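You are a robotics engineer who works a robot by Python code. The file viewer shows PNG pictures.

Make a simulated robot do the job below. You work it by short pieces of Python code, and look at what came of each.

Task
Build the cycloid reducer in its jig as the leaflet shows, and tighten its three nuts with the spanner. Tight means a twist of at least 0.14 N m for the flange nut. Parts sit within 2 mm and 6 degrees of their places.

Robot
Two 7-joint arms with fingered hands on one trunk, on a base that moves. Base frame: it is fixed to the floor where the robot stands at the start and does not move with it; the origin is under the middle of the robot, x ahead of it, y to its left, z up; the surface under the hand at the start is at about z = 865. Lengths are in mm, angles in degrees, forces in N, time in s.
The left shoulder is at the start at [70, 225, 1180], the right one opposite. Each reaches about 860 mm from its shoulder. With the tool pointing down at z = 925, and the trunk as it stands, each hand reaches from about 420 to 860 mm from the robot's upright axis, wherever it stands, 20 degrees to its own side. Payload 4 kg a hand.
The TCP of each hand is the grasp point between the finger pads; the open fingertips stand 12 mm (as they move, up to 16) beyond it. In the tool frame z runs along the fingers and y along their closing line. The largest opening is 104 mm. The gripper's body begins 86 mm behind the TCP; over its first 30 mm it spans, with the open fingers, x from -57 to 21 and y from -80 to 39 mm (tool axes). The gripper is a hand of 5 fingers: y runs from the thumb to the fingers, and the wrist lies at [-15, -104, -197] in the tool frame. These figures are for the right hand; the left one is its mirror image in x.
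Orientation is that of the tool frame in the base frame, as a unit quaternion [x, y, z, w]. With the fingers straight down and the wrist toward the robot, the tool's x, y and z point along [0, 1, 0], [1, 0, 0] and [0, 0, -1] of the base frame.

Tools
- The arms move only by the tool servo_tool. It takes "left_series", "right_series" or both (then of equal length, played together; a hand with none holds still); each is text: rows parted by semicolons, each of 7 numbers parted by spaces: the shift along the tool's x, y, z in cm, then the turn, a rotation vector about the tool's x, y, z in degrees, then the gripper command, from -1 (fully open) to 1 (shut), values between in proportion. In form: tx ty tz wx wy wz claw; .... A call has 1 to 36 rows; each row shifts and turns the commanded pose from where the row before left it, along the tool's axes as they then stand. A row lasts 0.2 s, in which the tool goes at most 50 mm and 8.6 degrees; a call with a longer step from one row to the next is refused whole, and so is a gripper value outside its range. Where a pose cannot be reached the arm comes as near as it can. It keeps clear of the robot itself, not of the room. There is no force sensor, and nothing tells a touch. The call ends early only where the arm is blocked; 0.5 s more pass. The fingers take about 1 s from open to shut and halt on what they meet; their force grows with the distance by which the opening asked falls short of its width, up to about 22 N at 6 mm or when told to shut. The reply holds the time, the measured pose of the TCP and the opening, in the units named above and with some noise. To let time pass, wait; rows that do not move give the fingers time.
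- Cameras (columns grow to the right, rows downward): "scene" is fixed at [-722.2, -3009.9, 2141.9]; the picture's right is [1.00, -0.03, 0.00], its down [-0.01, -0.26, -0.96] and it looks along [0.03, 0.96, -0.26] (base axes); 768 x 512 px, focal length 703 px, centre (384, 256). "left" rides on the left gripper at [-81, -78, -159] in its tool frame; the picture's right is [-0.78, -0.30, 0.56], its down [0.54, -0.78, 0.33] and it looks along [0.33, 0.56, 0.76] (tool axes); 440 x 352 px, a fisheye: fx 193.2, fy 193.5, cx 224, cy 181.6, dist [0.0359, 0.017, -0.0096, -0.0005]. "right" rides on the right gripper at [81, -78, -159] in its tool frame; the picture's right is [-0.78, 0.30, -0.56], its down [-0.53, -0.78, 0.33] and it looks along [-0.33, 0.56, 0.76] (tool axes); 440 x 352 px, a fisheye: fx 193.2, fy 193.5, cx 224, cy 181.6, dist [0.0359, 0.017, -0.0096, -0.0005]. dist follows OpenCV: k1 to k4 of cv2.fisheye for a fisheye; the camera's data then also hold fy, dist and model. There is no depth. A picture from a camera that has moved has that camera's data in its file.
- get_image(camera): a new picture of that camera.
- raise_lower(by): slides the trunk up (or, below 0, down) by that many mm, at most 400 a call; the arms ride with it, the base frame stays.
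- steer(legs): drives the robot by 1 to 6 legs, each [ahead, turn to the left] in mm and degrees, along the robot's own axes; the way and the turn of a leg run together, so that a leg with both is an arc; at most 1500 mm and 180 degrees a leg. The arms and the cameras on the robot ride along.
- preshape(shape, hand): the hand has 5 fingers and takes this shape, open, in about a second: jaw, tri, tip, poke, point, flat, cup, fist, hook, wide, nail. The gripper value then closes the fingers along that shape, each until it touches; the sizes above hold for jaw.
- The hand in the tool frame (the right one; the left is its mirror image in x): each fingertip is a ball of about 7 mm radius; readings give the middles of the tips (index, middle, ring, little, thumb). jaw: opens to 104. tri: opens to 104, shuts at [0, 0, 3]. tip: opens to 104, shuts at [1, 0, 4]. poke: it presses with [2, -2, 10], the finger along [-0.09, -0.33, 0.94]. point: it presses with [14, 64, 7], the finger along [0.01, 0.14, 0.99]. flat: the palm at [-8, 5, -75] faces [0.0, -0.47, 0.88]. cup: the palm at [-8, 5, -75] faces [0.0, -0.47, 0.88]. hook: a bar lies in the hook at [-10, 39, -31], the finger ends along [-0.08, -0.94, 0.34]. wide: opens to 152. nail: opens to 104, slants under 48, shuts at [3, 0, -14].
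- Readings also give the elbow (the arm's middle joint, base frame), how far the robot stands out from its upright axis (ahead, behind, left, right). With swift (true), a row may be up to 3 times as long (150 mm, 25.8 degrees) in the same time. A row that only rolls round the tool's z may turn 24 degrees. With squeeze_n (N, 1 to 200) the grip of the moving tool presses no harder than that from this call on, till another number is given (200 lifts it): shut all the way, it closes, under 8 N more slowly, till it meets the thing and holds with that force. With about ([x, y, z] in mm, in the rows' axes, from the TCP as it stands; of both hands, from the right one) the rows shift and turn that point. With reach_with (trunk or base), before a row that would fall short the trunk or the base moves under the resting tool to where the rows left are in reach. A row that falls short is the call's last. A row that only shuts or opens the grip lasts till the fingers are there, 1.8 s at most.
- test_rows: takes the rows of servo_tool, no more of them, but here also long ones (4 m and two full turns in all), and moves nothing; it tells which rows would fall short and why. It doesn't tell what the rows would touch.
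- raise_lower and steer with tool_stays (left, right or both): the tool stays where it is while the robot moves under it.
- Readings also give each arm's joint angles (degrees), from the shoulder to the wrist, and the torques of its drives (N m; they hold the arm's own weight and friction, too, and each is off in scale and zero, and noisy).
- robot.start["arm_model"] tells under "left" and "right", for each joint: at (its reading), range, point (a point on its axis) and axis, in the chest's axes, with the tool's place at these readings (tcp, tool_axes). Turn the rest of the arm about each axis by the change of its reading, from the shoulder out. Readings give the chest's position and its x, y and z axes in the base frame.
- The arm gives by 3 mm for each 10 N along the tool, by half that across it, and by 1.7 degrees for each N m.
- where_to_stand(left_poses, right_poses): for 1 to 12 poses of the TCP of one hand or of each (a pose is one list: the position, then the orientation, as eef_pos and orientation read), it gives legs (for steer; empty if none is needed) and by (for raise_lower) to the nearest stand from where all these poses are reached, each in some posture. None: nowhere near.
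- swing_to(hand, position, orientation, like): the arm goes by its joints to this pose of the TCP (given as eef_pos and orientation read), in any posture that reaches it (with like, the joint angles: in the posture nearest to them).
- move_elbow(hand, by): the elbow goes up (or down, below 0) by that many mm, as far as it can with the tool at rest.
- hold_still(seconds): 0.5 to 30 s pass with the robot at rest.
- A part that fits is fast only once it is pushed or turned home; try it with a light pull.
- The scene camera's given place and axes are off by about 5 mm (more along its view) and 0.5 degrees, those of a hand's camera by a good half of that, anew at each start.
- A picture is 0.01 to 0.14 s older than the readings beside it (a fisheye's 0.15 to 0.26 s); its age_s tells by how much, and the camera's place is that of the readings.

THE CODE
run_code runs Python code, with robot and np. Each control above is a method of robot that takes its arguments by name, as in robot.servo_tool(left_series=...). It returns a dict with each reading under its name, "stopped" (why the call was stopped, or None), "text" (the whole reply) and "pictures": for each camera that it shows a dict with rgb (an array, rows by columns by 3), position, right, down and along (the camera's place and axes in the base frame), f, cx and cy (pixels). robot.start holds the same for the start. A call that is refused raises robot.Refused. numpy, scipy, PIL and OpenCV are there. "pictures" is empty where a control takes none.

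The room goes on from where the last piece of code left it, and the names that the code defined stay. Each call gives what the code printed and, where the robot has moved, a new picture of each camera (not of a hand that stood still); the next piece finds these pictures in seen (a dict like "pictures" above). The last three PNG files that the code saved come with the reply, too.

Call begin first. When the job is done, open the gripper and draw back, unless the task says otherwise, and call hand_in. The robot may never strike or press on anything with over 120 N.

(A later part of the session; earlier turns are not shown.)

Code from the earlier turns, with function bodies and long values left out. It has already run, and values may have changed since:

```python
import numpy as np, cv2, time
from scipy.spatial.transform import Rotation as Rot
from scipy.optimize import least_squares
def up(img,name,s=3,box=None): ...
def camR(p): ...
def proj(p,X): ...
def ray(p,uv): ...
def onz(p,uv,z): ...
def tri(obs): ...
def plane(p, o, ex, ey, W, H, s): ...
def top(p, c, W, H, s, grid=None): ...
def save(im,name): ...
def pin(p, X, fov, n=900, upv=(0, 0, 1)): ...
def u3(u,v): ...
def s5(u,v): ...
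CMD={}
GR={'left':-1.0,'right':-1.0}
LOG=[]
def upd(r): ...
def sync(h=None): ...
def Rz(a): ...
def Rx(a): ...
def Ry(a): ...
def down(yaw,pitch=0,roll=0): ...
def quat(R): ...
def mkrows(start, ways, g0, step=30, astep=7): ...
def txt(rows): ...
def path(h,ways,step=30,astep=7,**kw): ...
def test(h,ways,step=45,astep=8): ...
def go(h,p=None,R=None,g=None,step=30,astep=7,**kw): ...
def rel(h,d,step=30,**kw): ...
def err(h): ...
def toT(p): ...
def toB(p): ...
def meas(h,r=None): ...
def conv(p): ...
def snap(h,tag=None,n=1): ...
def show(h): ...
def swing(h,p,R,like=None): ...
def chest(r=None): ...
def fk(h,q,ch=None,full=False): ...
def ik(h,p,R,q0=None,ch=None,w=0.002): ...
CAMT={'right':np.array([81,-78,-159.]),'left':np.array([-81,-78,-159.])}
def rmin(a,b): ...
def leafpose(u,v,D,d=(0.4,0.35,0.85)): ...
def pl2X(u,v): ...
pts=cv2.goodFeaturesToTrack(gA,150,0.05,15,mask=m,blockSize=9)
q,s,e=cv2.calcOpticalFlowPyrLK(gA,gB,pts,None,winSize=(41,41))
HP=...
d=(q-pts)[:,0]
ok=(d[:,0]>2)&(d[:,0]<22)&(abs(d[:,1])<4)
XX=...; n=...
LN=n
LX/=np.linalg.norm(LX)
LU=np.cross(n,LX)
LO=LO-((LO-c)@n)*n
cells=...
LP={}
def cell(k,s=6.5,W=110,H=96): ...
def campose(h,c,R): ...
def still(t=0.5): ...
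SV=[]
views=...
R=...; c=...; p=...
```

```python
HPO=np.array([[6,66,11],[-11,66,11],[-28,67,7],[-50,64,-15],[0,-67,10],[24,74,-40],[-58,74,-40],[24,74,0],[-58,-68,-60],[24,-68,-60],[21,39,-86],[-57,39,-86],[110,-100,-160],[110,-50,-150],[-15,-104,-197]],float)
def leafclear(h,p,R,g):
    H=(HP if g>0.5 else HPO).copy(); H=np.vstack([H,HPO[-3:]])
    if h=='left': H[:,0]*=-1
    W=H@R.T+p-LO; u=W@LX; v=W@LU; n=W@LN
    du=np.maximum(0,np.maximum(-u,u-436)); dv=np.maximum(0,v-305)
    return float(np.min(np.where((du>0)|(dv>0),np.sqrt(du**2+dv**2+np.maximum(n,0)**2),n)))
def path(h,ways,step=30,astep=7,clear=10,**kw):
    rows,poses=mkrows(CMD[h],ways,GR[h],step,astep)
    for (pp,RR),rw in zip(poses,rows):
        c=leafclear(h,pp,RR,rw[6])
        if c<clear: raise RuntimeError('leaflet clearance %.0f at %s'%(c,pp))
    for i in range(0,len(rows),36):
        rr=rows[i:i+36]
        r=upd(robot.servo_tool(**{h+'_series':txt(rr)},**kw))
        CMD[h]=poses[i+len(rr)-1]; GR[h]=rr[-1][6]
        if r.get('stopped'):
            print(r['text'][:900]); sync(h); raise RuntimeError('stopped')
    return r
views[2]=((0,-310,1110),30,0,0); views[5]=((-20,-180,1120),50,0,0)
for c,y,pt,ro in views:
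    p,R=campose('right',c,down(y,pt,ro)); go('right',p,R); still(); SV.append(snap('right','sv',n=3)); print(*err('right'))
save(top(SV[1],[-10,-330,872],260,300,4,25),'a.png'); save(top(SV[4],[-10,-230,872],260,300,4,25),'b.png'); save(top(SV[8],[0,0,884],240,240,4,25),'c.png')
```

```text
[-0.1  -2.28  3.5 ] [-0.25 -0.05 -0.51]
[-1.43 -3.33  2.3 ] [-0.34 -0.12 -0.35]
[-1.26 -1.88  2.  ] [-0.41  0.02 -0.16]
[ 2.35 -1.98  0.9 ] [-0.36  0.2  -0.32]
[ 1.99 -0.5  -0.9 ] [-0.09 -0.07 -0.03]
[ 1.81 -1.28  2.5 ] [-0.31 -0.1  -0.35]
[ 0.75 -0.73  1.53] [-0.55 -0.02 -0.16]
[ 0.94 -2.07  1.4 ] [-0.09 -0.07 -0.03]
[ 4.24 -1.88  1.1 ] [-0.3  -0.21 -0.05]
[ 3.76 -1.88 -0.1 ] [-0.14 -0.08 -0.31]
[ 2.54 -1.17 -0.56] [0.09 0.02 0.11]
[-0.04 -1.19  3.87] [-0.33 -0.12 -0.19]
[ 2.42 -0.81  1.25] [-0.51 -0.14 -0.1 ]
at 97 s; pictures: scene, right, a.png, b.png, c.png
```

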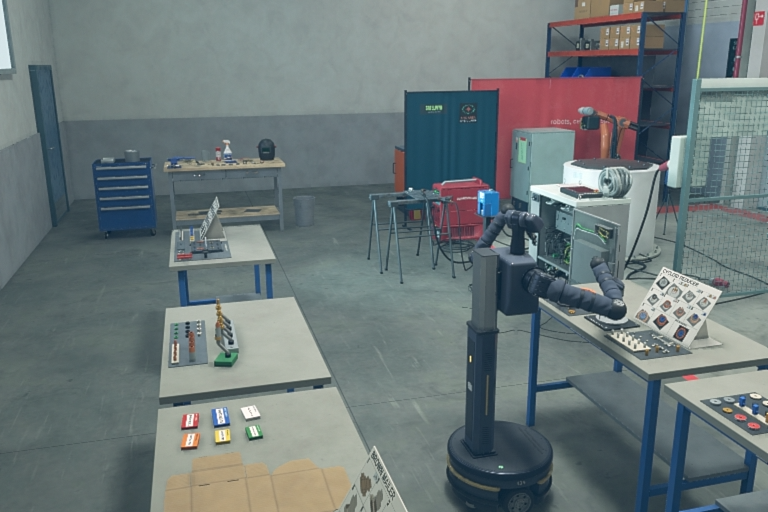

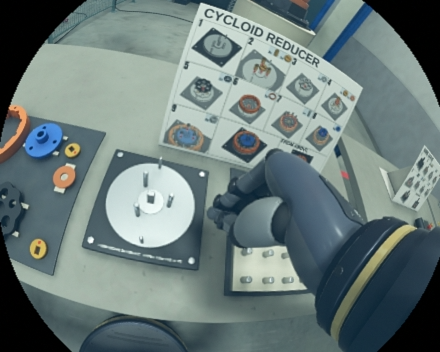

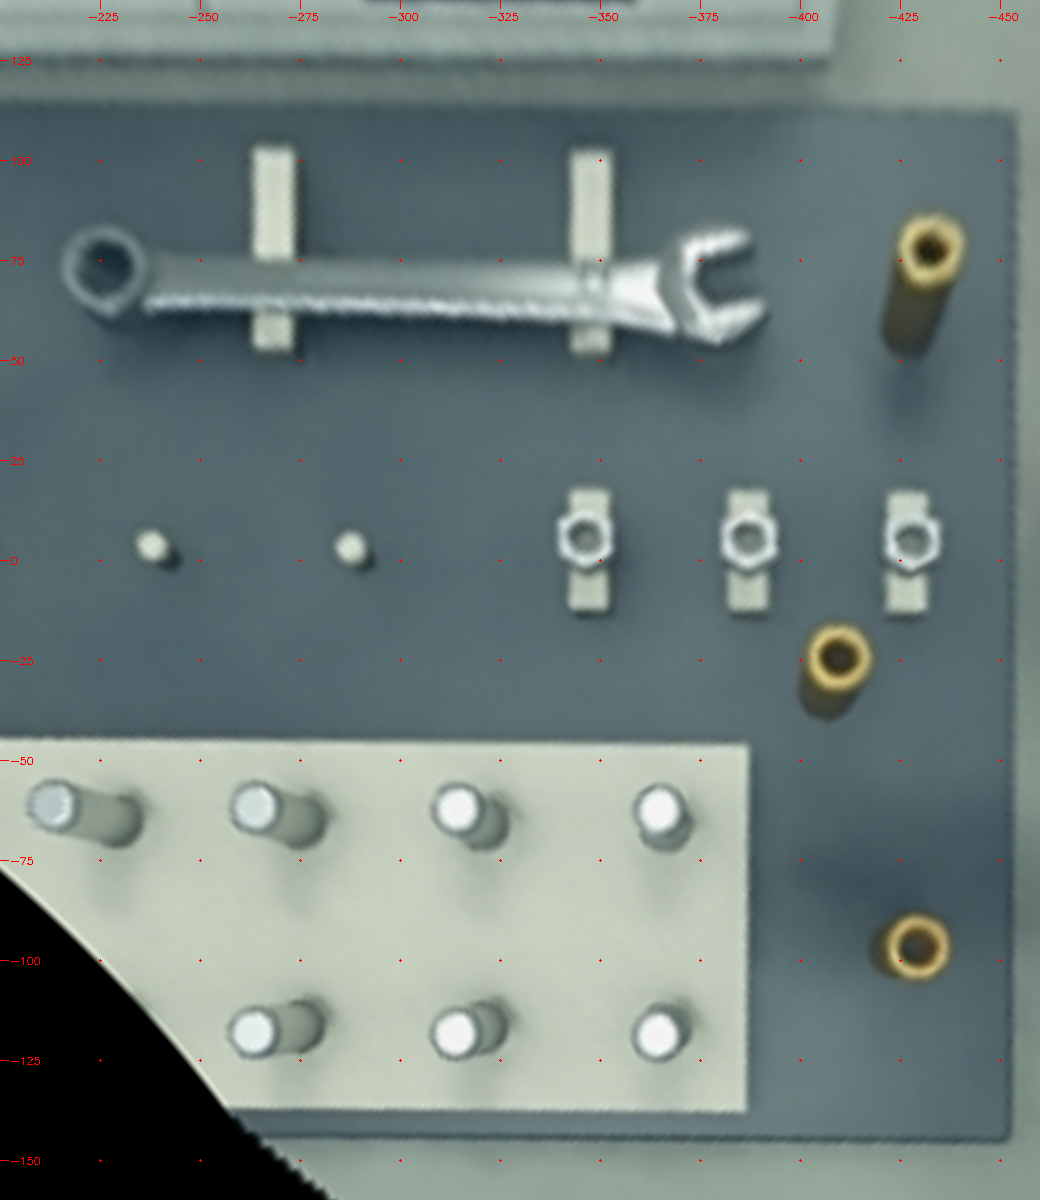

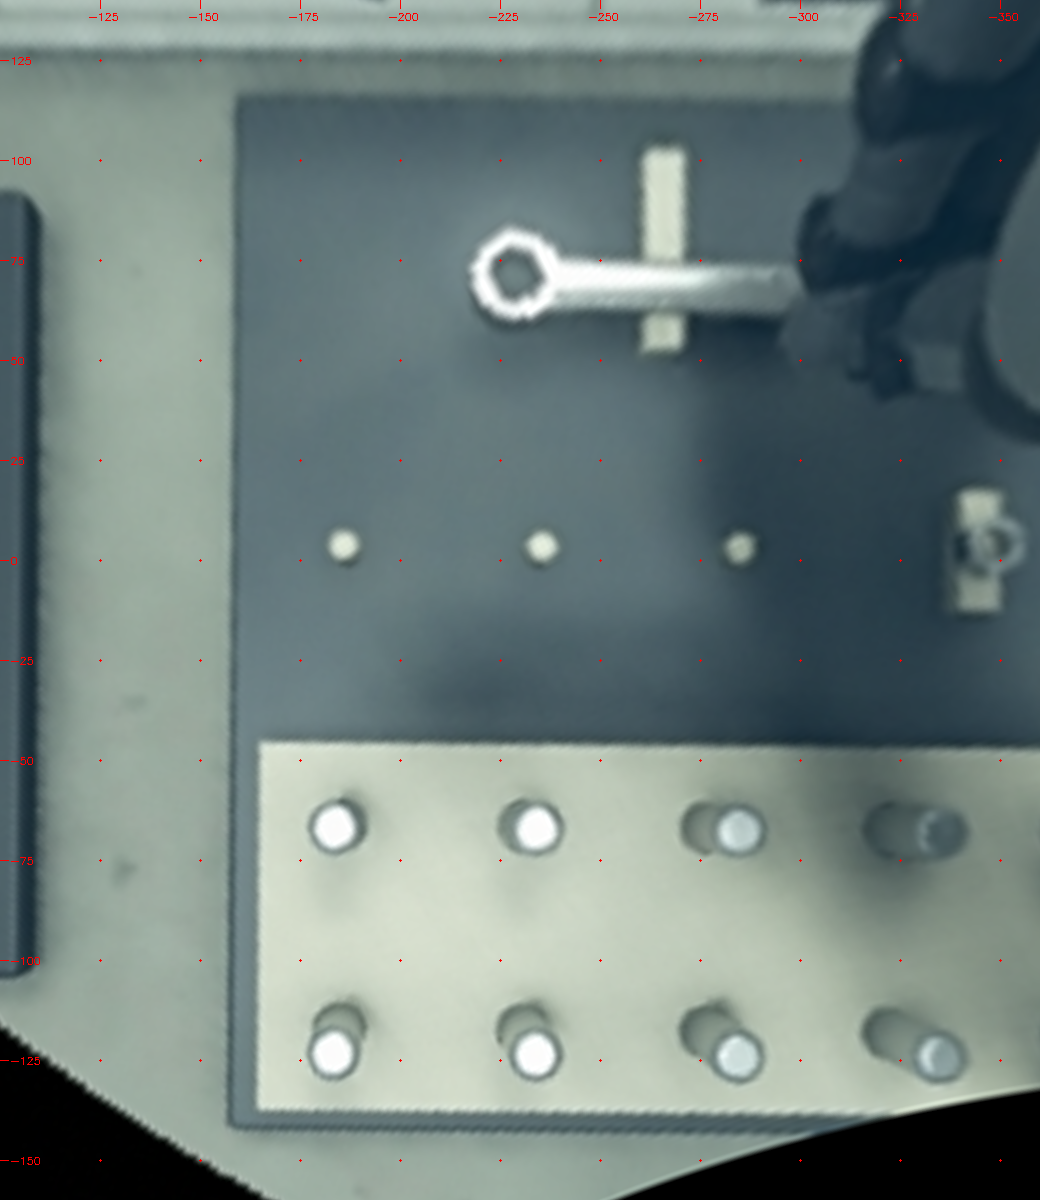

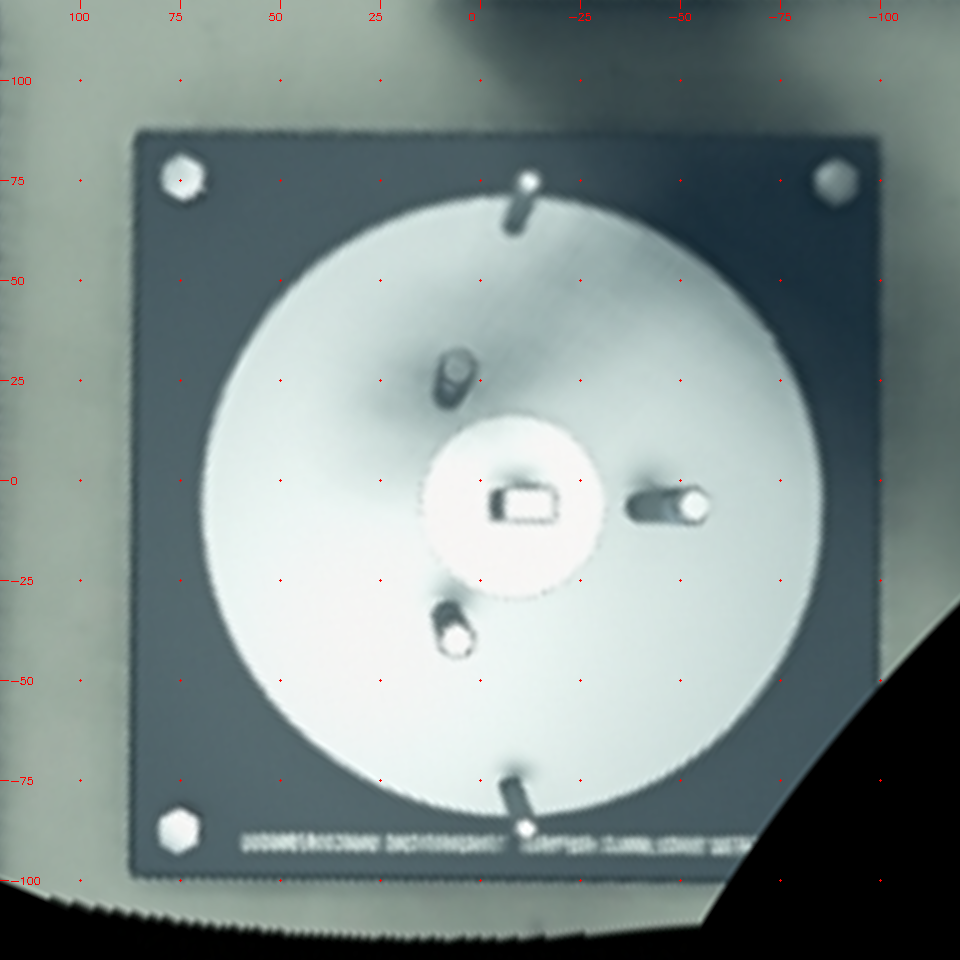

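```python
go('right',[-100,-330,1050],down(10))
sync('left'); go('left',CMD['left'][0],None,g=1.0)
p=np.array([-80,400,1080.]); R=down(0); qq=ik('left',p,R,q0=[70,60,-70,100,55,-70,40]); print(qq)
swing('left',p,R,like=qq[0]); CMD['left']=(p,R); show('left')
SL=[]
views=[((-90,430,1110),0,0,0),((40,420,1130),-10,0,0),((-80,290,1110),0,0,0),((50,270,1110),-30,0,0),((20,170,1100),0,0,0),((-90,160,1100),20,0,0),((-160,300,1090),0,-25,0),((-20,230,1090),-20,-15,20),((-60,330,1150),-60,0,0),
       ((-40,60,1130),0,0,0),((-20,-20,1130),-30,0,0),((-90,60,1140),-70,0,0),((-150,-40,1080),-10,-25,0),((-130,30,1200),15,0,-15)]
for c,y,pt,ro in views:
    p,R=campose('left',c,down(y,pt,ro)); go('left',p,R); still(); SL.append(snap('left','sv',n=3))
show('left')
save(top(SL[0],[-80,410,878],240,200,4,25),'a.png'); save(top(SL[1],[50,400,890],240,240,4,25),'b.png'); save(np.hstack([top(SL[2],[-30,280,878],150,320,4,25),top(SL[4],[-30,180,876],150,320,4,25)]),'c.png')
```

```text
(array([ 89. ,  81.7, -70.3, 109.9,  78.4, -75.2,  29.4]), 0.0)
left pos [ -80.2  399.6 1079. ] err [-0.22 -0.42 -1.  ] [ 0.09  0.07 -0.03] open 0.0 q [76.2, 81.3, -57.1, 110.4, 76.9, -76.4, 29.2] t 107.8
left pos [ -64.3   87.7 1027.9] err [-0.05  1.65  2.45] [-0.02  0.11  0.05] open 0.0 q [69.8, 36.0, -59.1, 120.3, 45.9, -99.7, 87.8] t 140.1
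at 140 s; pictures: scene, right, left, a.png, b.png, c.png
```

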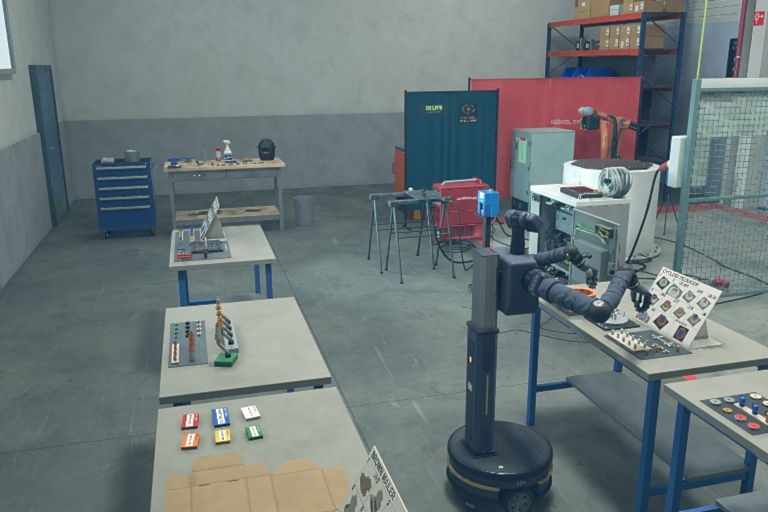

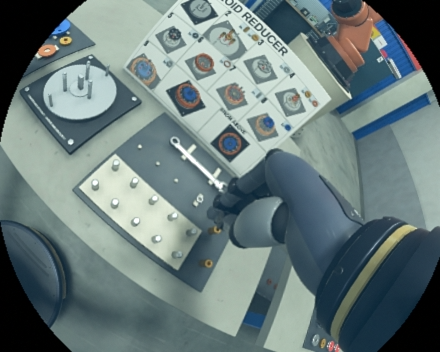

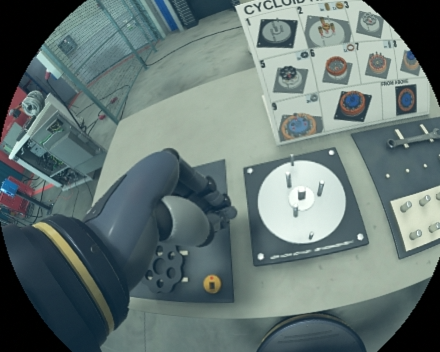

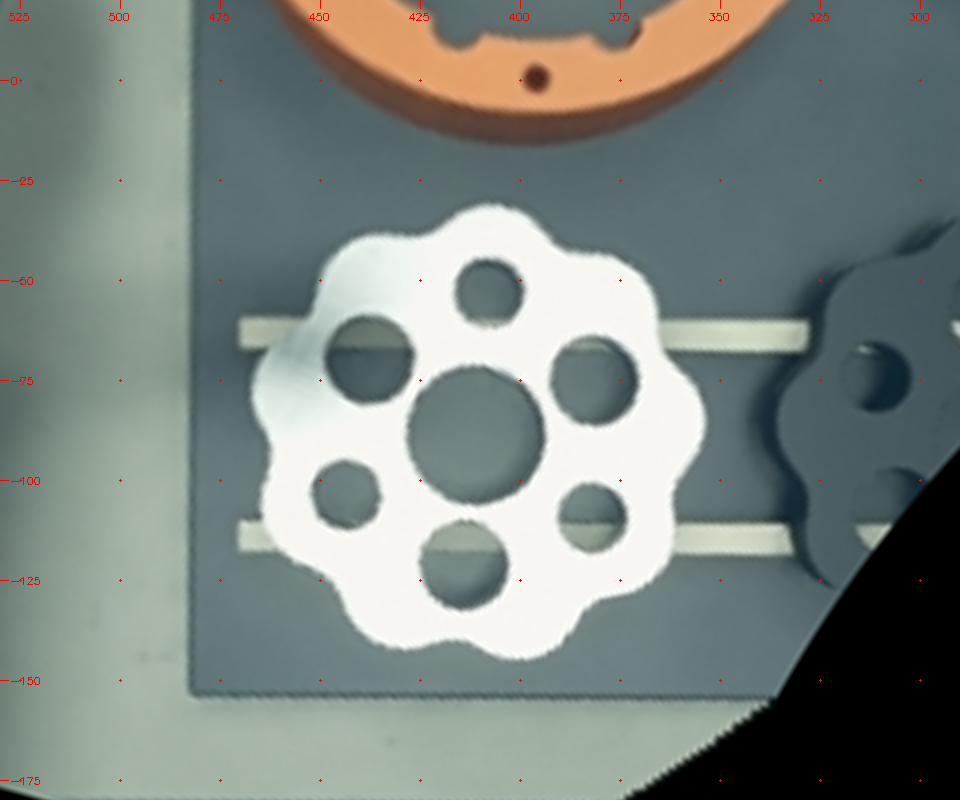

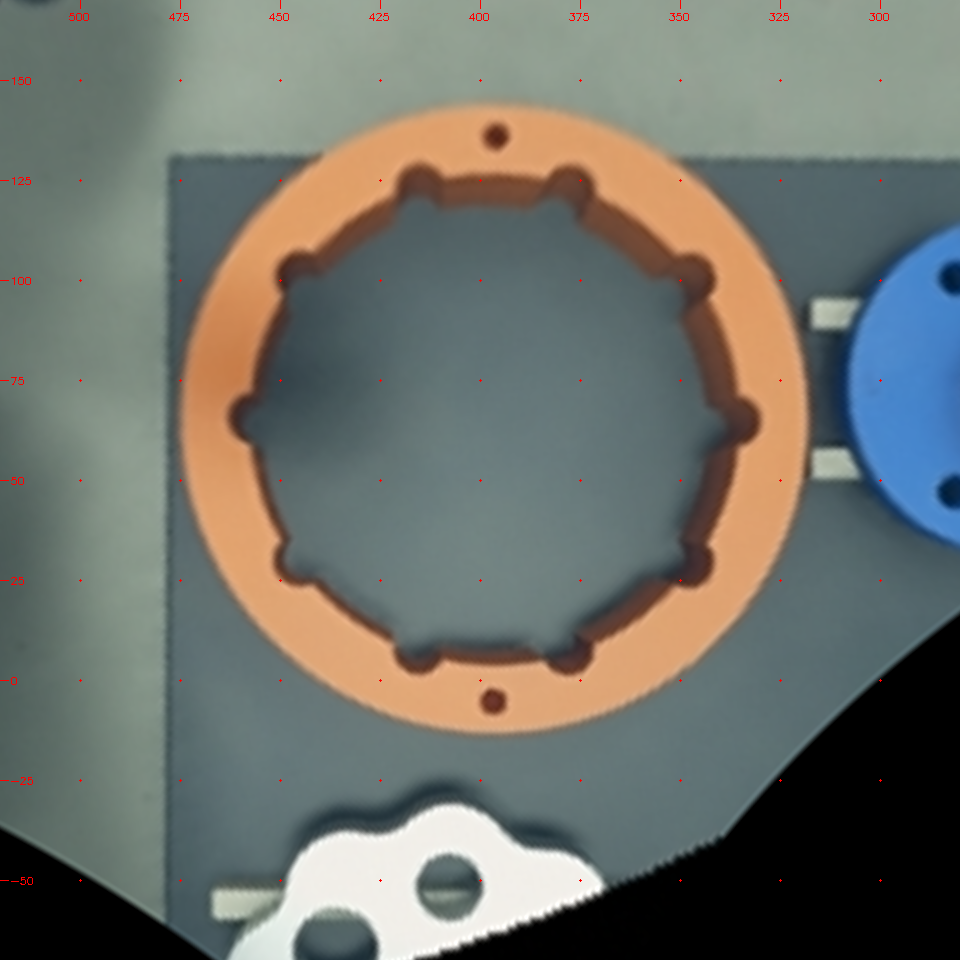

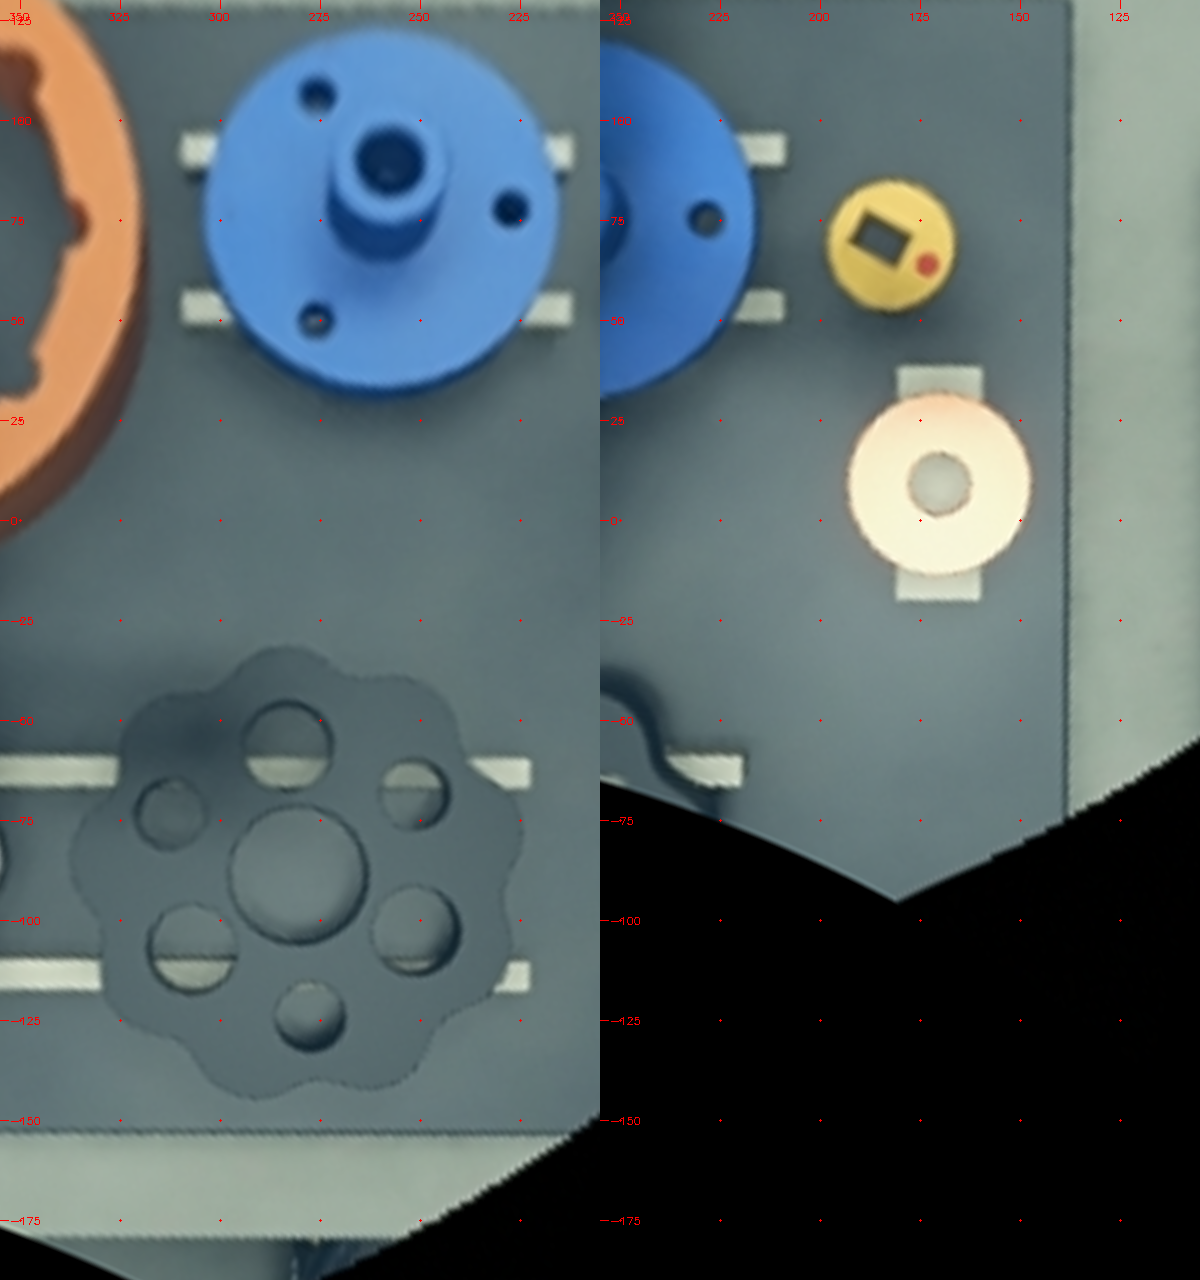

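```python
lib5=r'''
import scipy.sparse as sp, scipy.sparse.linalg as spl, pickle
def gray(p):
    if 'g' not in p: p['g']=cv2.cvtColor(p['rgb'],cv2.COLOR_RGB2GRAY).astype(np.float32)
    return p['g']
_yy,_xx=np.mgrid[0:352,0:440]
def handmask(h,opened=False):
    m=np.zeros((352,440),np.uint8)
    poly=np.array([(200,215),(212,188),(240,165),(268,143),(300,152),(345,192),(372,215),(440,215),(440,352),(320,352),(308,300),(280,255),(230,255)])
    if opened: poly=np.array([(200,215),(215,165),(240,150),(272,143),(300,152),(345,192),(372,215),(440,215),(440,352),(320,352),(308,300),(280,255),(225,285),(185,290),(185,262)])
    if h=='left': poly=poly*[-1,1]+[444,0]
    cv2.fillPoly(m,[poly.astype(np.int32)],1); return m>0
def validmask(p,opened=None):
    if opened is None: opened=p['r'][p['cam']+'_opening']>8
    key=(p['cam'],opened)
    if key not in _VM:
        v=(np.hypot(_xx-224,_yy-181.6)<218)&~handmask(*key); v[:2]=0;v[-2:]=0;v[:,:2]=0;v[:,-2:]=0; _VM[key]=v
    return _VM[key]
_VM={}
def patch(p,X,e1,e2,n,sp_):
    t=np.arange(-n,n+1)*sp_; U,V=np.meshgrid(t,t); m=proj(p,X+U[...,None]*e1+V[...,None]*e2).astype(np.float32)
    ii=np.round(m).astype(int); ins=(ii[...,0]>=0)&(ii[...,0]<440)&(ii[...,1]>=0)&(ii[...,1]<352)
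    ok=ins&validmask(p)[np.clip(ii[...,1],0,351),np.clip(ii[...,0],0,439)]
    return cv2.remap(gray(p),m[...,0],m[...,1],cv2.INTER_LINEAR),ok
def res_at(p,X,n):
    d=p['position']-X; L=np.linalg.norm(d); return L/193/max(1e-3,(d@n)/L),(d@n)/L
def match(pr,X,e1,e2,p,rad,hs=8,thr=0.85,mincos=0.35):
    n=np.cross(e2,e1); r1,c1=res_at(pr,X,n); r2,c2=res_at(p,X,n)
    if c2<mincos: return None
    s=0.5; k=int(max(hs,4.5*max(r1,r2))/s); m=int(np.ceil(rad/s))+1
    uv=proj(p,X)
    if not(4<uv[0]<436 and 4<uv[1]<348) or not validmask(p)[int(uv[1]),int(uv[0])]: return None
    I,ok=patch(p,X,e1,e2,k+m,s)
    if not ok[m:-m,m:-m].all(): return None
    T,ok=patch(pr,X,e1,e2,k,s)
    if not ok.all(): return None
    if r2>r1*1.2: T=cv2.GaussianBlur(T,(0,0),0.7*np.sqrt(r2*r2*c2-min(r2*r2*c2*0.99,r1*r1*c1))/s+0.01)
    C=cv2.matchTemplate(I,T,cv2.TM_CCOEFF_NORMED); j,i=np.unravel_index(np.argmax(C),C.shape)
    if C[j,i]<thr or j in(0,2*m) or i in(0,2*m): return None
    g=np.array([C[j,i+1]-C[j,i-1],C[j+1,i]-C[j-1,i]])/2; hxy=(C[j+1,i+1]+C[j-1,i-1]-C[j+1,i-1]-C[j-1,i+1])/4
    H=np.array([[C[j,i+1]+C[j,i-1]-2*C[j,i],hxy],[hxy,C[j+1,i]+C[j-1,i]-2*C[j,i]]]); ev=np.linalg.eigvalsh(H)
    if ev[1]>-1e-4 or ev[0]/ev[1]>10: return None
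    o=-np.linalg.solve(H,g)
    if abs(o).max()>1.5: return None
    return proj(p,X+e1*(i-m+o[0])*s+e2*(j-m+o[1])*s),float(C[j,i])
def setpose(p,pos,Rc):
    p['position']=np.array(pos,float); p['right'],p['down'],p['along']=Rc[0].copy(),Rc[1].copy(),Rc[2].copy()
def orth(M):
    u,s,v=np.linalg.svd(M); return u@v
def raw(p):
    if 'raw' not in p: p['raw']=(p['position'].copy(),orth(camR(p)))
    return p['raw']
def ex(v): return Rot.from_rotvec(v).as_matrix()
MOUNT={'left':np.zeros(6),'right':np.zeros(6)}
def prior(p,M=None):
    a,Rc=raw(p); m=(M or MOUNT)[p['cam']]; return a+m[:3]@Rc, ex(m[3:])@Rc
'''
exec(lib5); open('lib2.py','a').write(lib5)
VIEWS=[p for p in LOG if p['tag'] in('sv','leaf')]
for p in VIEWS: raw(p)
HX,HY=np.array([0,-1.,0]),np.array([-1.,0,0])
# candidate points
PTS=[]
def addpts(p,o,e1,e2,W,H,kind,q=0.02,md=9,filt=None):
    s=2; im=plane(dict(p,rgb=gray(p)),o,e1,e2,W,H,s); vm=plane(dict(p,rgb=validmask(p).astype(np.uint8)*255),o,e1,e2,W,H,s)
    vm=cv2.erode((vm>200).astype(np.uint8),np.ones((41,41),np.uint8))
    c=cv2.goodFeaturesToTrack(cv2.GaussianBlur(im,(0,0),1.5),300,q,md*s,mask=vm,blockSize=11)
    if c is None: return
    for u,v in c[:,0]:
        X=o+e1*((u+.5)/s-W/2)+e2*((v+.5)/s-H/2); r,cs=res_at(p,X,np.cross(e2,e1))
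        if r>1.75 or cs<0.8: continue
        if filt and not filt(X): continue
        if any(np.linalg.norm(X-t['X'])<md for t in PTS): continue
        PTS.append(dict(X=X,e1=e1,e2=e2,ref=p,uv=proj(p,X),kind=kind))
for k,(u,v) in cells.items(): addpts(LP[k],LO+LX*u+LU*(v+(10 if v>200 else 0)),LX,-LU,120,120 if v>200 else 95,'L',q=0.05,md=13,filt=lambda X:8<(X-LO)@LX<420 and 8<(X-LO)@LU<290)
nl=len(PTS)
for p in VIEWS:
    if p['tag']=='sv': addpts(p,np.r_[p['position'][:2],871],HX,HY,300,300,'H',q=0.01,filt=lambda X:-190<X[0] and (X[0]<115 or X[1]>60) and -500<X[1]<520)
print(nl,len(PTS))
def matchall(rad,thr=0.85):
    OB=[]
    for j,t in enumerate(PTS):
        if t.get('bad'): continue
        o=[]; Xr=t['X']; 
        for i,p in enumerate(VIEWS):
            if p is t['ref']: continue
            m=match(t['ref'],Xr,t['e1'],t['e2'],p,rad,thr=thr)
            if m: o.append((i,j,*m[0]))
        if len(o)>=3: OB+=o+[([v is t['ref'] for v in VIEWS].index(True),j,*proj(t['ref'],Xr))]
    return np.array(OB)
t0=time.time(); OB=matchall(9,0.88); print(OB.shape,len(set(OB[:,1])),time.time()-t0, np.bincount(OB[:,0].astype(int)))
```

```text
155 622
(3331, 4) 290 14.670910120010376 [114 136  93  79  53  17  22  64  88  83  88  83  30  64  62 120  54 119 114 133 134  59  73  63  99 191  45  15  68  30  30  46  58  25 147  61 143 139 165 124]
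at 140 s; pictures: none, as the robot has not moved
```

```python
def projc(p,c):
    r=np.hypot(c[...,0],c[...,1]); th=np.arctan2(r,c[...,2]); k=p['dist']
    s=th*(1+k[0]*th**2+k[1]*th**4+k[2]*th**6+k[3]*th**8)/np.maximum(r,1e-9)
    return np.stack([p['cx']+p['f']*c[...,0]*s,p['cy']+p['fy']*c[...,1]*s],-1)
def BA(OB,sp_=0.9,sr=0.12,iters=12,sig=0.2,verbose=True):
    js=sorted(set(OB[:,1].astype(int))); jm={j:k for k,j in enumerate(js)}; vi=OB[:,0].astype(int); pj=np.array([jm[j] for j in OB[:,1].astype(int)]); uv=OB[:,2:4]
    nv=len(VIEWS); X=np.array([PTS[j]['X'] for j in js]); cam=np.array([0 if p['cam']=='left' else 1 for p in VIEWS])
    A=np.array([raw(p)[0] for p in VIEWS]); RC=np.array([raw(p)[1] for p in VIEWS]); M=np.array([MOUNT['left'],MOUNT['right']]); D=np.array([p.get('D',np.zeros(6)) for p in VIEWS])
    def poses(M,D):
        pos=A+np.einsum('vi,vij->vj',M[cam,:3],RC)+D[:,:3]; R=ex(M[cam,3:])@RC@ex(D[:,3:]); return pos,R
    def res(M,D,X):
        pos,R=poses(M,D); return projc(VIEWS[0],np.einsum('oij,oj->oi',R[vi],X[pj]-pos[vi]))-uv
    N=12+6*nv+3*len(js); no=len(uv)
    pw=np.r_[np.tile(np.r_[[1/4]*3,[1/np.radians(0.5)]*3],2),np.tile(np.r_[[1/sp_]*3,[1/np.radians(sr)]*3],nv),np.full(3*len(js),1e-3)]
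    for it in range(iters):
        r=res(M,D,X); e=np.linalg.norm(r,axis=1); sc=max(sig*1.5,3.0*0.5**it); w=1/np.sqrt(1+(e/sc)**2)/sig
        rows=[];cols=[];vals=[]
        def add(dr,col):
            for a in (0,1): rows.append(np.arange(no)*2+a); cols.append(col); vals.append(dr[:,a]*w)
        for k in range(6):
            h=1e-3 if k<3 else 1e-6
            M2=M.copy();M2[:,k]+=h; add((res(M2,D,X)-r)/h,cam[vi]*6+k)
            D2=D.copy();D2[:,k]+=h; add((res(M,D2,X)-r)/h,12+vi*6+k)
        for k in range(3):
            X2=X.copy();X2[:,k]+=1e-3; add((res(M,D,X2)-r)/1e-3,12+6*nv+pj*3+k)
        J=sp.csr_matrix((np.concatenate(vals),(np.concatenate(rows),np.concatenate(cols))),shape=(2*no,N))
        x0=np.r_[M.ravel(),D.ravel(),np.zeros(3*len(js))]
        H=(J.T@J).toarray()+np.diag(pw**2); dx=-np.linalg.solve(H,J.T@(r*w[:,None]).ravel()+pw**2*x0)
        M=M+dx[:12].reshape(2,6); D=D+dx[12:12+6*nv].reshape(nv,6); X=X+dx[12+6*nv:].reshape(-1,3)
    e=np.linalg.norm(res(M,D,X),axis=1); pos,R=poses(M,D); C=np.sqrt(np.diag(np.linalg.inv(H)))
    MOUNT['left'],MOUNT['right']=M
    for i,p in enumerate(VIEWS): setpose(p,pos[i],R[i]); p['D']=D[i]
    for k,j in enumerate(js):
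        PTS[j]['X']=X[k]; PTS[j]['e']=float(np.sqrt(np.mean(np.minimum(e[pj==k],1.5)**2))); PTS[j]['n']=int((pj==k).sum())
    if verbose:
        print('median err',np.median(e),'90%',np.percentile(e,90)); 
        for c in (0,1): print('mount',M[c,:3],np.degrees(M[c,3:]),'sd',C[c*6:c*6+3],np.degrees(C[c*6+3:c*6+6]),'| D std',D[cam==c,:3].std(0),np.degrees(D[cam==c,3:].std(0)),'mean',D[cam==c,:3].mean(0),np.degrees(D[cam==c,3:].mean(0)))
    return e
e=BA(OB)
for t in PTS:
    if 'e' not in t and t['kind']=='H': t['bad']=True
LPp=np.array([t['X'] for t in PTS if t['kind']=='L' and 'e' in t]); c=LPp.mean(0); n=np.linalg.svd(LPp-c)[2][2]; n*=np.sign(n[2]); print(n,((LPp-c)@n).std())
OB=matchall(3,0.88); e=BA(OB); print(len(OB))
print(np.round([np.median(e[OB[:,0]==i]) for i in range(len(VIEWS))],2))
for p in VIEWS: print(p['id'],p['cam'],np.round(p['D'][:3],1),np.round(np.degrees(p['D'][3:]),2))
```

```text
median err 0.08257586299629135 90% 0.259139095418334
mount [ 2.617 -0.123 -3.271] [ 0.011 -0.028  0.036] sd [0.566 0.464 0.562] [0.059 0.054 0.052] | D std [0.677 0.596 0.686] [0.063 0.066 0.066] mean [-0.167 -0.119  0.043] [0.007 0.003 0.003]
mount [ 1.939 -0.908 -1.481] [-0.189 -0.242  0.102] sd [0.411 0.534 0.459] [0.043 0.05  0.046] | D std [0.672 0.707 0.559] [0.083 0.068 0.058] mean [ 0.09   0.064 -0.023] [-0.002 -0.002  0.003]
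[-0.865  0.     0.501] 0.07234221335825562
median err 0.08274109059255251 90% 0.25659128895271094
mount [ 2.613 -0.016 -3.256] [ 0.001 -0.025  0.046] sd [0.564 0.46  0.56 ] [0.057 0.053 0.051] | D std [0.678 0.629 0.712] [0.062 0.07  0.066] mean [-0.182 -0.13   0.048] [0.005 0.005 0.003]
mount [ 1.952 -0.954 -1.512] [-0.191 -0.239  0.105] sd [0.41  0.533 0.458] [0.043 0.05  0.046] | D std [0.671 0.705 0.558] [0.084 0.067 0.059] mean [ 0.098  0.07  -0.026] [-0.001 -0.003  0.004]
3387
[0.07 0.07 0.07 0.07 0.07 0.04 0.05 0.06 0.06 0.06 0.07 0.07 0.05 0.06 0.06 0.06 0.05 0.07 0.11 0.07 0.08 0.09 0.19 0.12 0.08 0.09 0.18 0.09 0.17 0.12 0.1  0.18 0.19
 0.15 0.11 0.1  0.09 0.11 0.08 0.11]
8 right [-0.4  0.8  1. ] [0.35 0.09 0.06]
9 right [-0.8  0.9  0.4] [0.06 0.11 0.09]
10 right [-1.3 -0.6  0.7] [-0.01  0.07  0.07]
11 right [ 1.4 -1.  -0. ] [-0.03  0.07 -0.01]
12 right [ 0.5 -0.7 -1.5] [0.   0.06 0.01]
13 right [ 0.4  0.7 -0.3] [-0.03  0.04 -0.04]
14 right [-0.3 -0.7 -0.1] [-0.04  0.04  0.08]
15 right [ 0.1 -0.  -0.1] [-0.    0.02  0.07]
16 right [0.3 0.4 0. ] [0.01 0.01 0.03]
17 right [-0.1  0.3 -0.5] [-0.01 -0.04  0.12]
18 right [ 0.2  0.5 -0.6] [ 0.11 -0.1   0.05]
19 right [-0.2  1.   0.2] [-0.02 -0.03  0.03]
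20 right [-0.   0.8  0.6] [-0.    0.09 -0.03]
21 right [-1.  -0.1 -0.1] [-0.01 -0.01 -0.1 ]
22 right [-0.6  0.3 -0.2] [-0.05  0.   -0.04]
23 right [0.7 1.1 0.5] [-0.03 -0.08 -0.11]
24 right [0.6 0.7 0.9] [-0.06  0.03 -0.02]
25 right [-0.3 -0.8 -0.4] [ 0.   -0.08 -0.08]
26 right [ 1.9 -1.1  0.1] [-0.09 -0.12 -0.08]
27 right [0.2 0.  0.4] [ 0.06 -0.03  0.05]
28 right [ 0.3  0.2 -1.1] [ 0.03 -0.08 -0.04]
29 right [ 0.9 -0.  -0.2] [-0.06 -0.14 -0.05]
30 right [ 0.1 -0.5 -0.1] [-0.    0.03  0.  ]
31 right [ 0.   1.1 -0.5] [-0.06 -0.03  0.  ]
32 right [-0.1 -1.   0.4] [-0.08 -0.01  0.05]
33 right [-0.1 -0.4 -0.2] [-0.06 -0.02 -0.02]
34 left [-1.1  0.4 -0.5] [0.15 0.07 0.03]
35 left [ 0.3 -0.1 -0.3] [-0.01  0.02  0.08]
36 left [-1.2 -0.   0.5] [-0.08 -0.11  0.07]
37 left [ 0.1 -1.  -0.5] [ 0.02 -0.02  0.05]
38 left [-0.   0.3  1.4] [ 0.01  0.07 -0.07]
39 left [ 0.   0.4 -0.7] [ 0.09  0.03 -0.01]
40 left [-0.3  1.4  0.1] [ 0.02 -0.14  0.09]
41 left [ 1.3 -1.   1.6] [ 0.04  0.13 -0.03]
42 left [ 0.3 -0.1 -0.8] [ 0.04 -0.04  0.1 ]
43 left [-0.5 -0.1  0.1] [-0.08  0.02 -0.02]
44 left [ 0.   0.  -0.3] [-0.05  0.06 -0.04]
45 left [-0.8 -0.6  0. ] [-0.04  0.05 -0.11]
46 left [ 0.4 -0.8  0.6] [-0.03 -0.04 -0.09]
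47 left [-1.2 -0.7 -0.4] [-0.02 -0.03 -0.01]
at 140 s; pictures: none, as the robot has not moved
```

```python
lib6=r'''
def circ(c,r,n=48,R=None,a0=0,a1=360):
    a=np.radians(a0+(a1-a0)*(np.arange(n)+.5)/n); e=np.stack([np.cos(a),np.sin(a),0*a],1); t=np.stack([-np.sin(a),np.cos(a),0*a],1)
    if R is not None: e=e@R.T; t=t@R.T
    return np.asarray(c,float)+r*e,t
def seg(a,b,n=10):
    a=np.asarray(a,float);b=np.asarray(b,float); s=(np.arange(n)+.5)/n; t=(b-a)/np.linalg.norm(b-a); return a+s[:,None]*(b-a),np.tile(t,(n,1))
def poly(V,n=6,trim=0.15):
    V=np.asarray(V,float); return cat([seg(a+(b-a)*trim,b-(b-a)*trim,n) for a,b in zip(V,np.roll(V,-1,0))])
def cat(L): return np.vstack([l[0] for l in L]),np.vstack([l[1] for l in L])
def sil(p,a,b,r,n=8):
    a=np.asarray(a,float);b=np.asarray(b,float); ax=(b-a)/np.linalg.norm(b-a); v=p['position']-a; v=v-(v@ax)*ax; L=np.linalg.norm(v); v/=L; s=np.cross(ax,v); k=min(r/L,0.99)
    o1=r*(k*v+np.sqrt(1-k*k)*s); o2=r*(k*v-np.sqrt(1-k*k)*s)
    return cat([seg(a+o1,b+o1,n),seg(b+o2,a+o2,n)])
def frgb(p):
    if 'f32' not in p: p['f32']=p['rgb'].astype(np.float32)
    return p['f32']
def findedge(p,X,T,rad,w=None,minq=4,mask=True):
    # w: None = colour gradient norm; else colour weights (N,3) or (3,), signed: inside (left of T seen from above) brighter
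    u=proj(p,X); t=proj(p,X+0.05*T)-u; t/=np.maximum(np.linalg.norm(t,axis=1,keepdims=True),1e-9); n=np.stack([-t[:,1],t[:,0]],1)
    s=np.arange(-rad-0.75,rad+0.76,0.25); prof=0
    for o in (-0.7,0,0.7):
        m=(u[:,None]+s[None,:,None]*n[:,None]+o*t[:,None]).astype(np.float32); prof=prof+cv2.remap(frgb(p),m[...,0],m[...,1],cv2.INTER_CUBIC)/3
    d=(prof[:,4:]-prof[:,:-4]); ss=s[2:-2]
    if w is None: G=np.linalg.norm(d,axis=2)/1.73
    else: G=-np.einsum('nsc,nc->ns',d,np.broadcast_to(np.asarray(w,float),(len(X),3)))
    loc=(G[:,1:-1]>=G[:,:-2])&(G[:,1:-1]>=G[:,2:]); S=np.where(loc,G[:,1:-1]*np.exp(-0.5*(ss[1:-1]/(rad*0.9))**2),-1e9); k=np.argmax(S,1)+1; i=np.arange(len(X))
    a,b,c=G[i,k-1],G[i,k],G[i,k+1]; off=ss[k]+0.25*0.5*(a-c)/np.minimum(a-2*b+c,-1e-6)
    ok=(S.max(1)>0)&(b>minq); ii=np.round(u).astype(int); ins=(ii[:,0]>2)&(ii[:,0]<437)&(ii[:,1]>2)&(ii[:,1]<349)&(np.hypot(u[:,0]-224,u[:,1]-181.6)<217); ok&=ins
    if mask is True: ok&=validmask(p)[np.clip(ii[:,1],0,351),np.clip(ii[:,0],0,439)]
    elif mask is not None and mask is not False: ok&=mask[np.clip(ii[:,1],0,351),np.clip(ii[:,0],0,439)]
    return u+off[:,None]*n,n,ok,b
def efit(model,x0,views,rads=(3,2,1.5,1.2),w=None,minq=4,mask=True,pri=None,fs=0.3,verbose=True):
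    # model(x,p)->(X,T) or (X,T,W) or (X,T,W,use)
    x=np.array(x0,float); x0=x.copy()
    for rad in rads:
        E=[]
        for p in views:
            m=model(x,p); e=list(findedge(p,m[0],m[1],rad,m[2] if len(m)>2 and m[2] is not None else w,minq,mask(p) if callable(mask) else mask))
            if len(m)>3: e[2]=e[2]&m[3]
            E.append(e)
        def f(x):
            r=[np.sum((proj(p,model(x,p)[0])-e[0])*e[1],1)[e[2]] for p,e in zip(views,E)]
            return np.concatenate(r)
        def ff(x):
            r=f(x); sc=fs*max(1,rad/1.5); r=np.sign(r)*sc*np.sqrt(np.log1p((r/sc)**2))
            return np.r_[r,(x-x0)*0.3/(np.asarray(pri,float) if pri is not None else 100)]
        s=least_squares(ff,x,x_scale=1.0,method='lm',diff_step=None,max_nfev=40*len(x)); x=s.x
    r=f(x); sd=np.sqrt(np.diag(np.linalg.inv(s.jac.T@s.jac)))*0.3
    efit.E=E; efit.sd=sd; efit.r=r
    if verbose: print('fit',np.round(x,2),'sd',np.round(sd,2),'n',len(r),'med %.2f'%np.median(abs(r)),'in %.2f'%np.mean(abs(r)<0.5))
    return x
def crop(p,X,half=30,s=8,pts=None,pts2=None,upright=True):
    # undistorted close-up about X (half: mm), world z up; overlays 3D points
    X=np.asarray(X,float); a=X-p['position'];d=np.linalg.norm(a);a/=d
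    upv=np.array([0,0,1.]) if abs(a[2])<0.97 else np.array([1.,0,0])
    r=np.cross(a,upv);r/=np.linalg.norm(r);dn=np.cross(a,r)
    im=plane(p,X,r,dn,2*half,2*half,s).copy()
    def pp(dv):
        k=d/(dv@a); return np.stack([(dv@r*k+half)*s-.5,(dv@dn*k+half)*s-.5],1)
    if pts is not None:
        for u in pp(np.asarray(pts,float).reshape(-1,3)-p['position']): cv2.circle(im,(int(u[0]*4),int(u[1]*4)),4,(255,0,0),-1,cv2.LINE_AA,2)
    if pts2 is not None:
        for u in pp(np.asarray(pts2,float).reshape(-1,3)-p['position']): cv2.circle(im,(int(u[0]*4),int(u[1]*4)),4,(0,255,0),-1,cv2.LINE_AA,2)
    return im
def tile(ims,nc=3):
    H=max(i.shape[0] for i in ims);W=max(i.shape[1] for i in ims); nr=(len(ims)+nc-1)//nc; o=np.zeros((nr*H,min(nc,len(ims))*W,3),np.uint8)
    for k,i in enumerate(ims): o[k//nc*H:k//nc*H+i.shape[0],k%nc*W:k%nc*W+i.shape[1]]=i
    return o
def sees(p,X,maxd=330):
    u=proj(p,np.asarray(X,float)); return 8<u[0]<432 and 8<u[1]<344 and np.hypot(u[0]-224,u[1]-181.6)<208 and validmask(p)[int(u[1]),int(u[0])] and np.linalg.norm(p['position']-X)<maxd
'''
exec(lib6); open('lib2.py','a').write(lib6)
Hs=np.array([list(t['X'])+[t['e'],t['n']] for t in PTS if t['kind']=='H' and 'e' in t and t['e']<0.3 and t['n']>5]); 
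o=np.lexsort((Hs[:,0],np.round(Hs[:,1]/50))); print(len(Hs)); print(np.round(Hs[o],1).tolist())
JV=[p for p in VIEWS if sees(p,[-5,-5,900],330)]; print([p['id'] for p in JV])
save(tile([crop(p,[-5,-5,895],75,3) for p in JV],3),'a.png')
```

```text
55
[[-47.8, -385.7, 878.5, 0.1, 6.0], [101.7, -350.7, 873.6, 0.2, 18.0], [5.3, -288.5, 873.2, 0.2, 12.0], [6.0, -238.6, 873.3, 0.2, 13.0], [56.3, -270.9, 873.6, 0.3, 17.0], [72.7, -231.5, 880.6, 0.3, 7.0], [102.2, -271.4, 873.6, 0.2, 17.0], [5.5, -188.3, 873.2, 0.2, 13.0], [-77.5, -129.4, 860.5, 0.2, 9.0], [-77.2, -131.7, 860.4, 0.3, 9.0], [-46.9, -169.4, 877.1, 0.1, 8.0], [-87.6, -95.7, 875.7, 0.2, 9.0], [79.0, -97.1, 875.7, 0.2, 14.0], [84.7, -92.9, 876.0, 0.2, 14.0], [-4.2, -44.4, 887.3, 0.3, 6.0], [-93.9, -11.8, 872.7, 0.2, 7.0], [-93.1, 24.7, 872.7, 0.1, 7.0], [64.3, -9.4, 888.1, 0.3, 10.0], [-93.0, 60.6, 872.5, 0.2, 6.0], [-86.6, 74.3, 875.7, 0.1, 9.0], [83.5, 73.2, 875.8, 0.2, 13.0], [-86.6, 80.8, 875.5, 0.2, 10.0], [-117.8, 156.0, 875.0, 0.2, 7.0], [-115.5, 168.0, 875.3, 0.2, 7.0], [-22.1, 157.6, 873.1, 0.2, 13.0], [34.8, 157.5, 873.4, 0.2, 14.0], [53.2, 172.5, 875.1, 0.3, 15.0], [62.1, 170.0, 875.1, 0.1, 15.0], [78.1, 168.4, 875.3, 0.1, 14.0], [-118.5, 179.6, 875.4, 0.2, 6.0], [-65.5, 219.6, 873.0, 0.2, 7.0], [-21.6, 176.2, 873.3, 0.2, 12.0], [51.6, 182.2, 874.5, 0.3, 15.0], [53.8, 208.7, 873.5, 0.2, 8.0], [56.4, 191.6, 875.1, 0.2, 14.0], [63.6, 179.6, 875.2, 0.1, 15.0], [73.5, 194.3, 875.3, 0.1, 13.0], [73.8, 222.8, 881.6, 0.1, 10.0], [74.0, 185.0, 875.3, 0.1, 16.0], [82.5, 178.2, 875.3, 0.1, 13.0], [42.1, 274.3, 881.7, 0.2, 12.0], [47.4, 264.6, 881.7, 0.2, 14.0], [102.4, 274.7, 881.6, 0.1, 6.0], [45.8, 275.1, 881.7, 0.2, 13.0], [-113.2, 374.3, 883.0, 0.2, 6.0], [-106.0, 358.9, 882.7, 0.3, 6.0], [-85.3, 370.4, 883.0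, 0.2, 6.0], [-73.5, 369.9, 883.0, 0.2, 6.0], [-52.6, 368.2, 882.2, 0.2, 6.0], [54.3, 331.6, 891.4, 0.2, 10.0], [69.9, 331.9, 891.4, 0.2, 8.0], [-101.3, 421.0, 882.1, 0.2, 6.0], [-87.7, 388.5, 883.2, 0.2, 6.0], [-80.1, 391.8, 882.8, 0.2, 6.0], [-63.3, 399.6, 882.8, 0.2, 6.0]]
[15, 16, 19, 26, 27, 28, 29, 30, 31, 33, 43, 44, 45, 46]
at 140 s; pictures: none, as the robot has not moved
```

```python
ID={p['id']:p for p in LOG}
save(tile([crop(ID[i],[-2,-8,900],55,4) for i in (15,19,26,27,30,45)],3),'a.png')
```

```text
at 140 s; pictures: a.png
```

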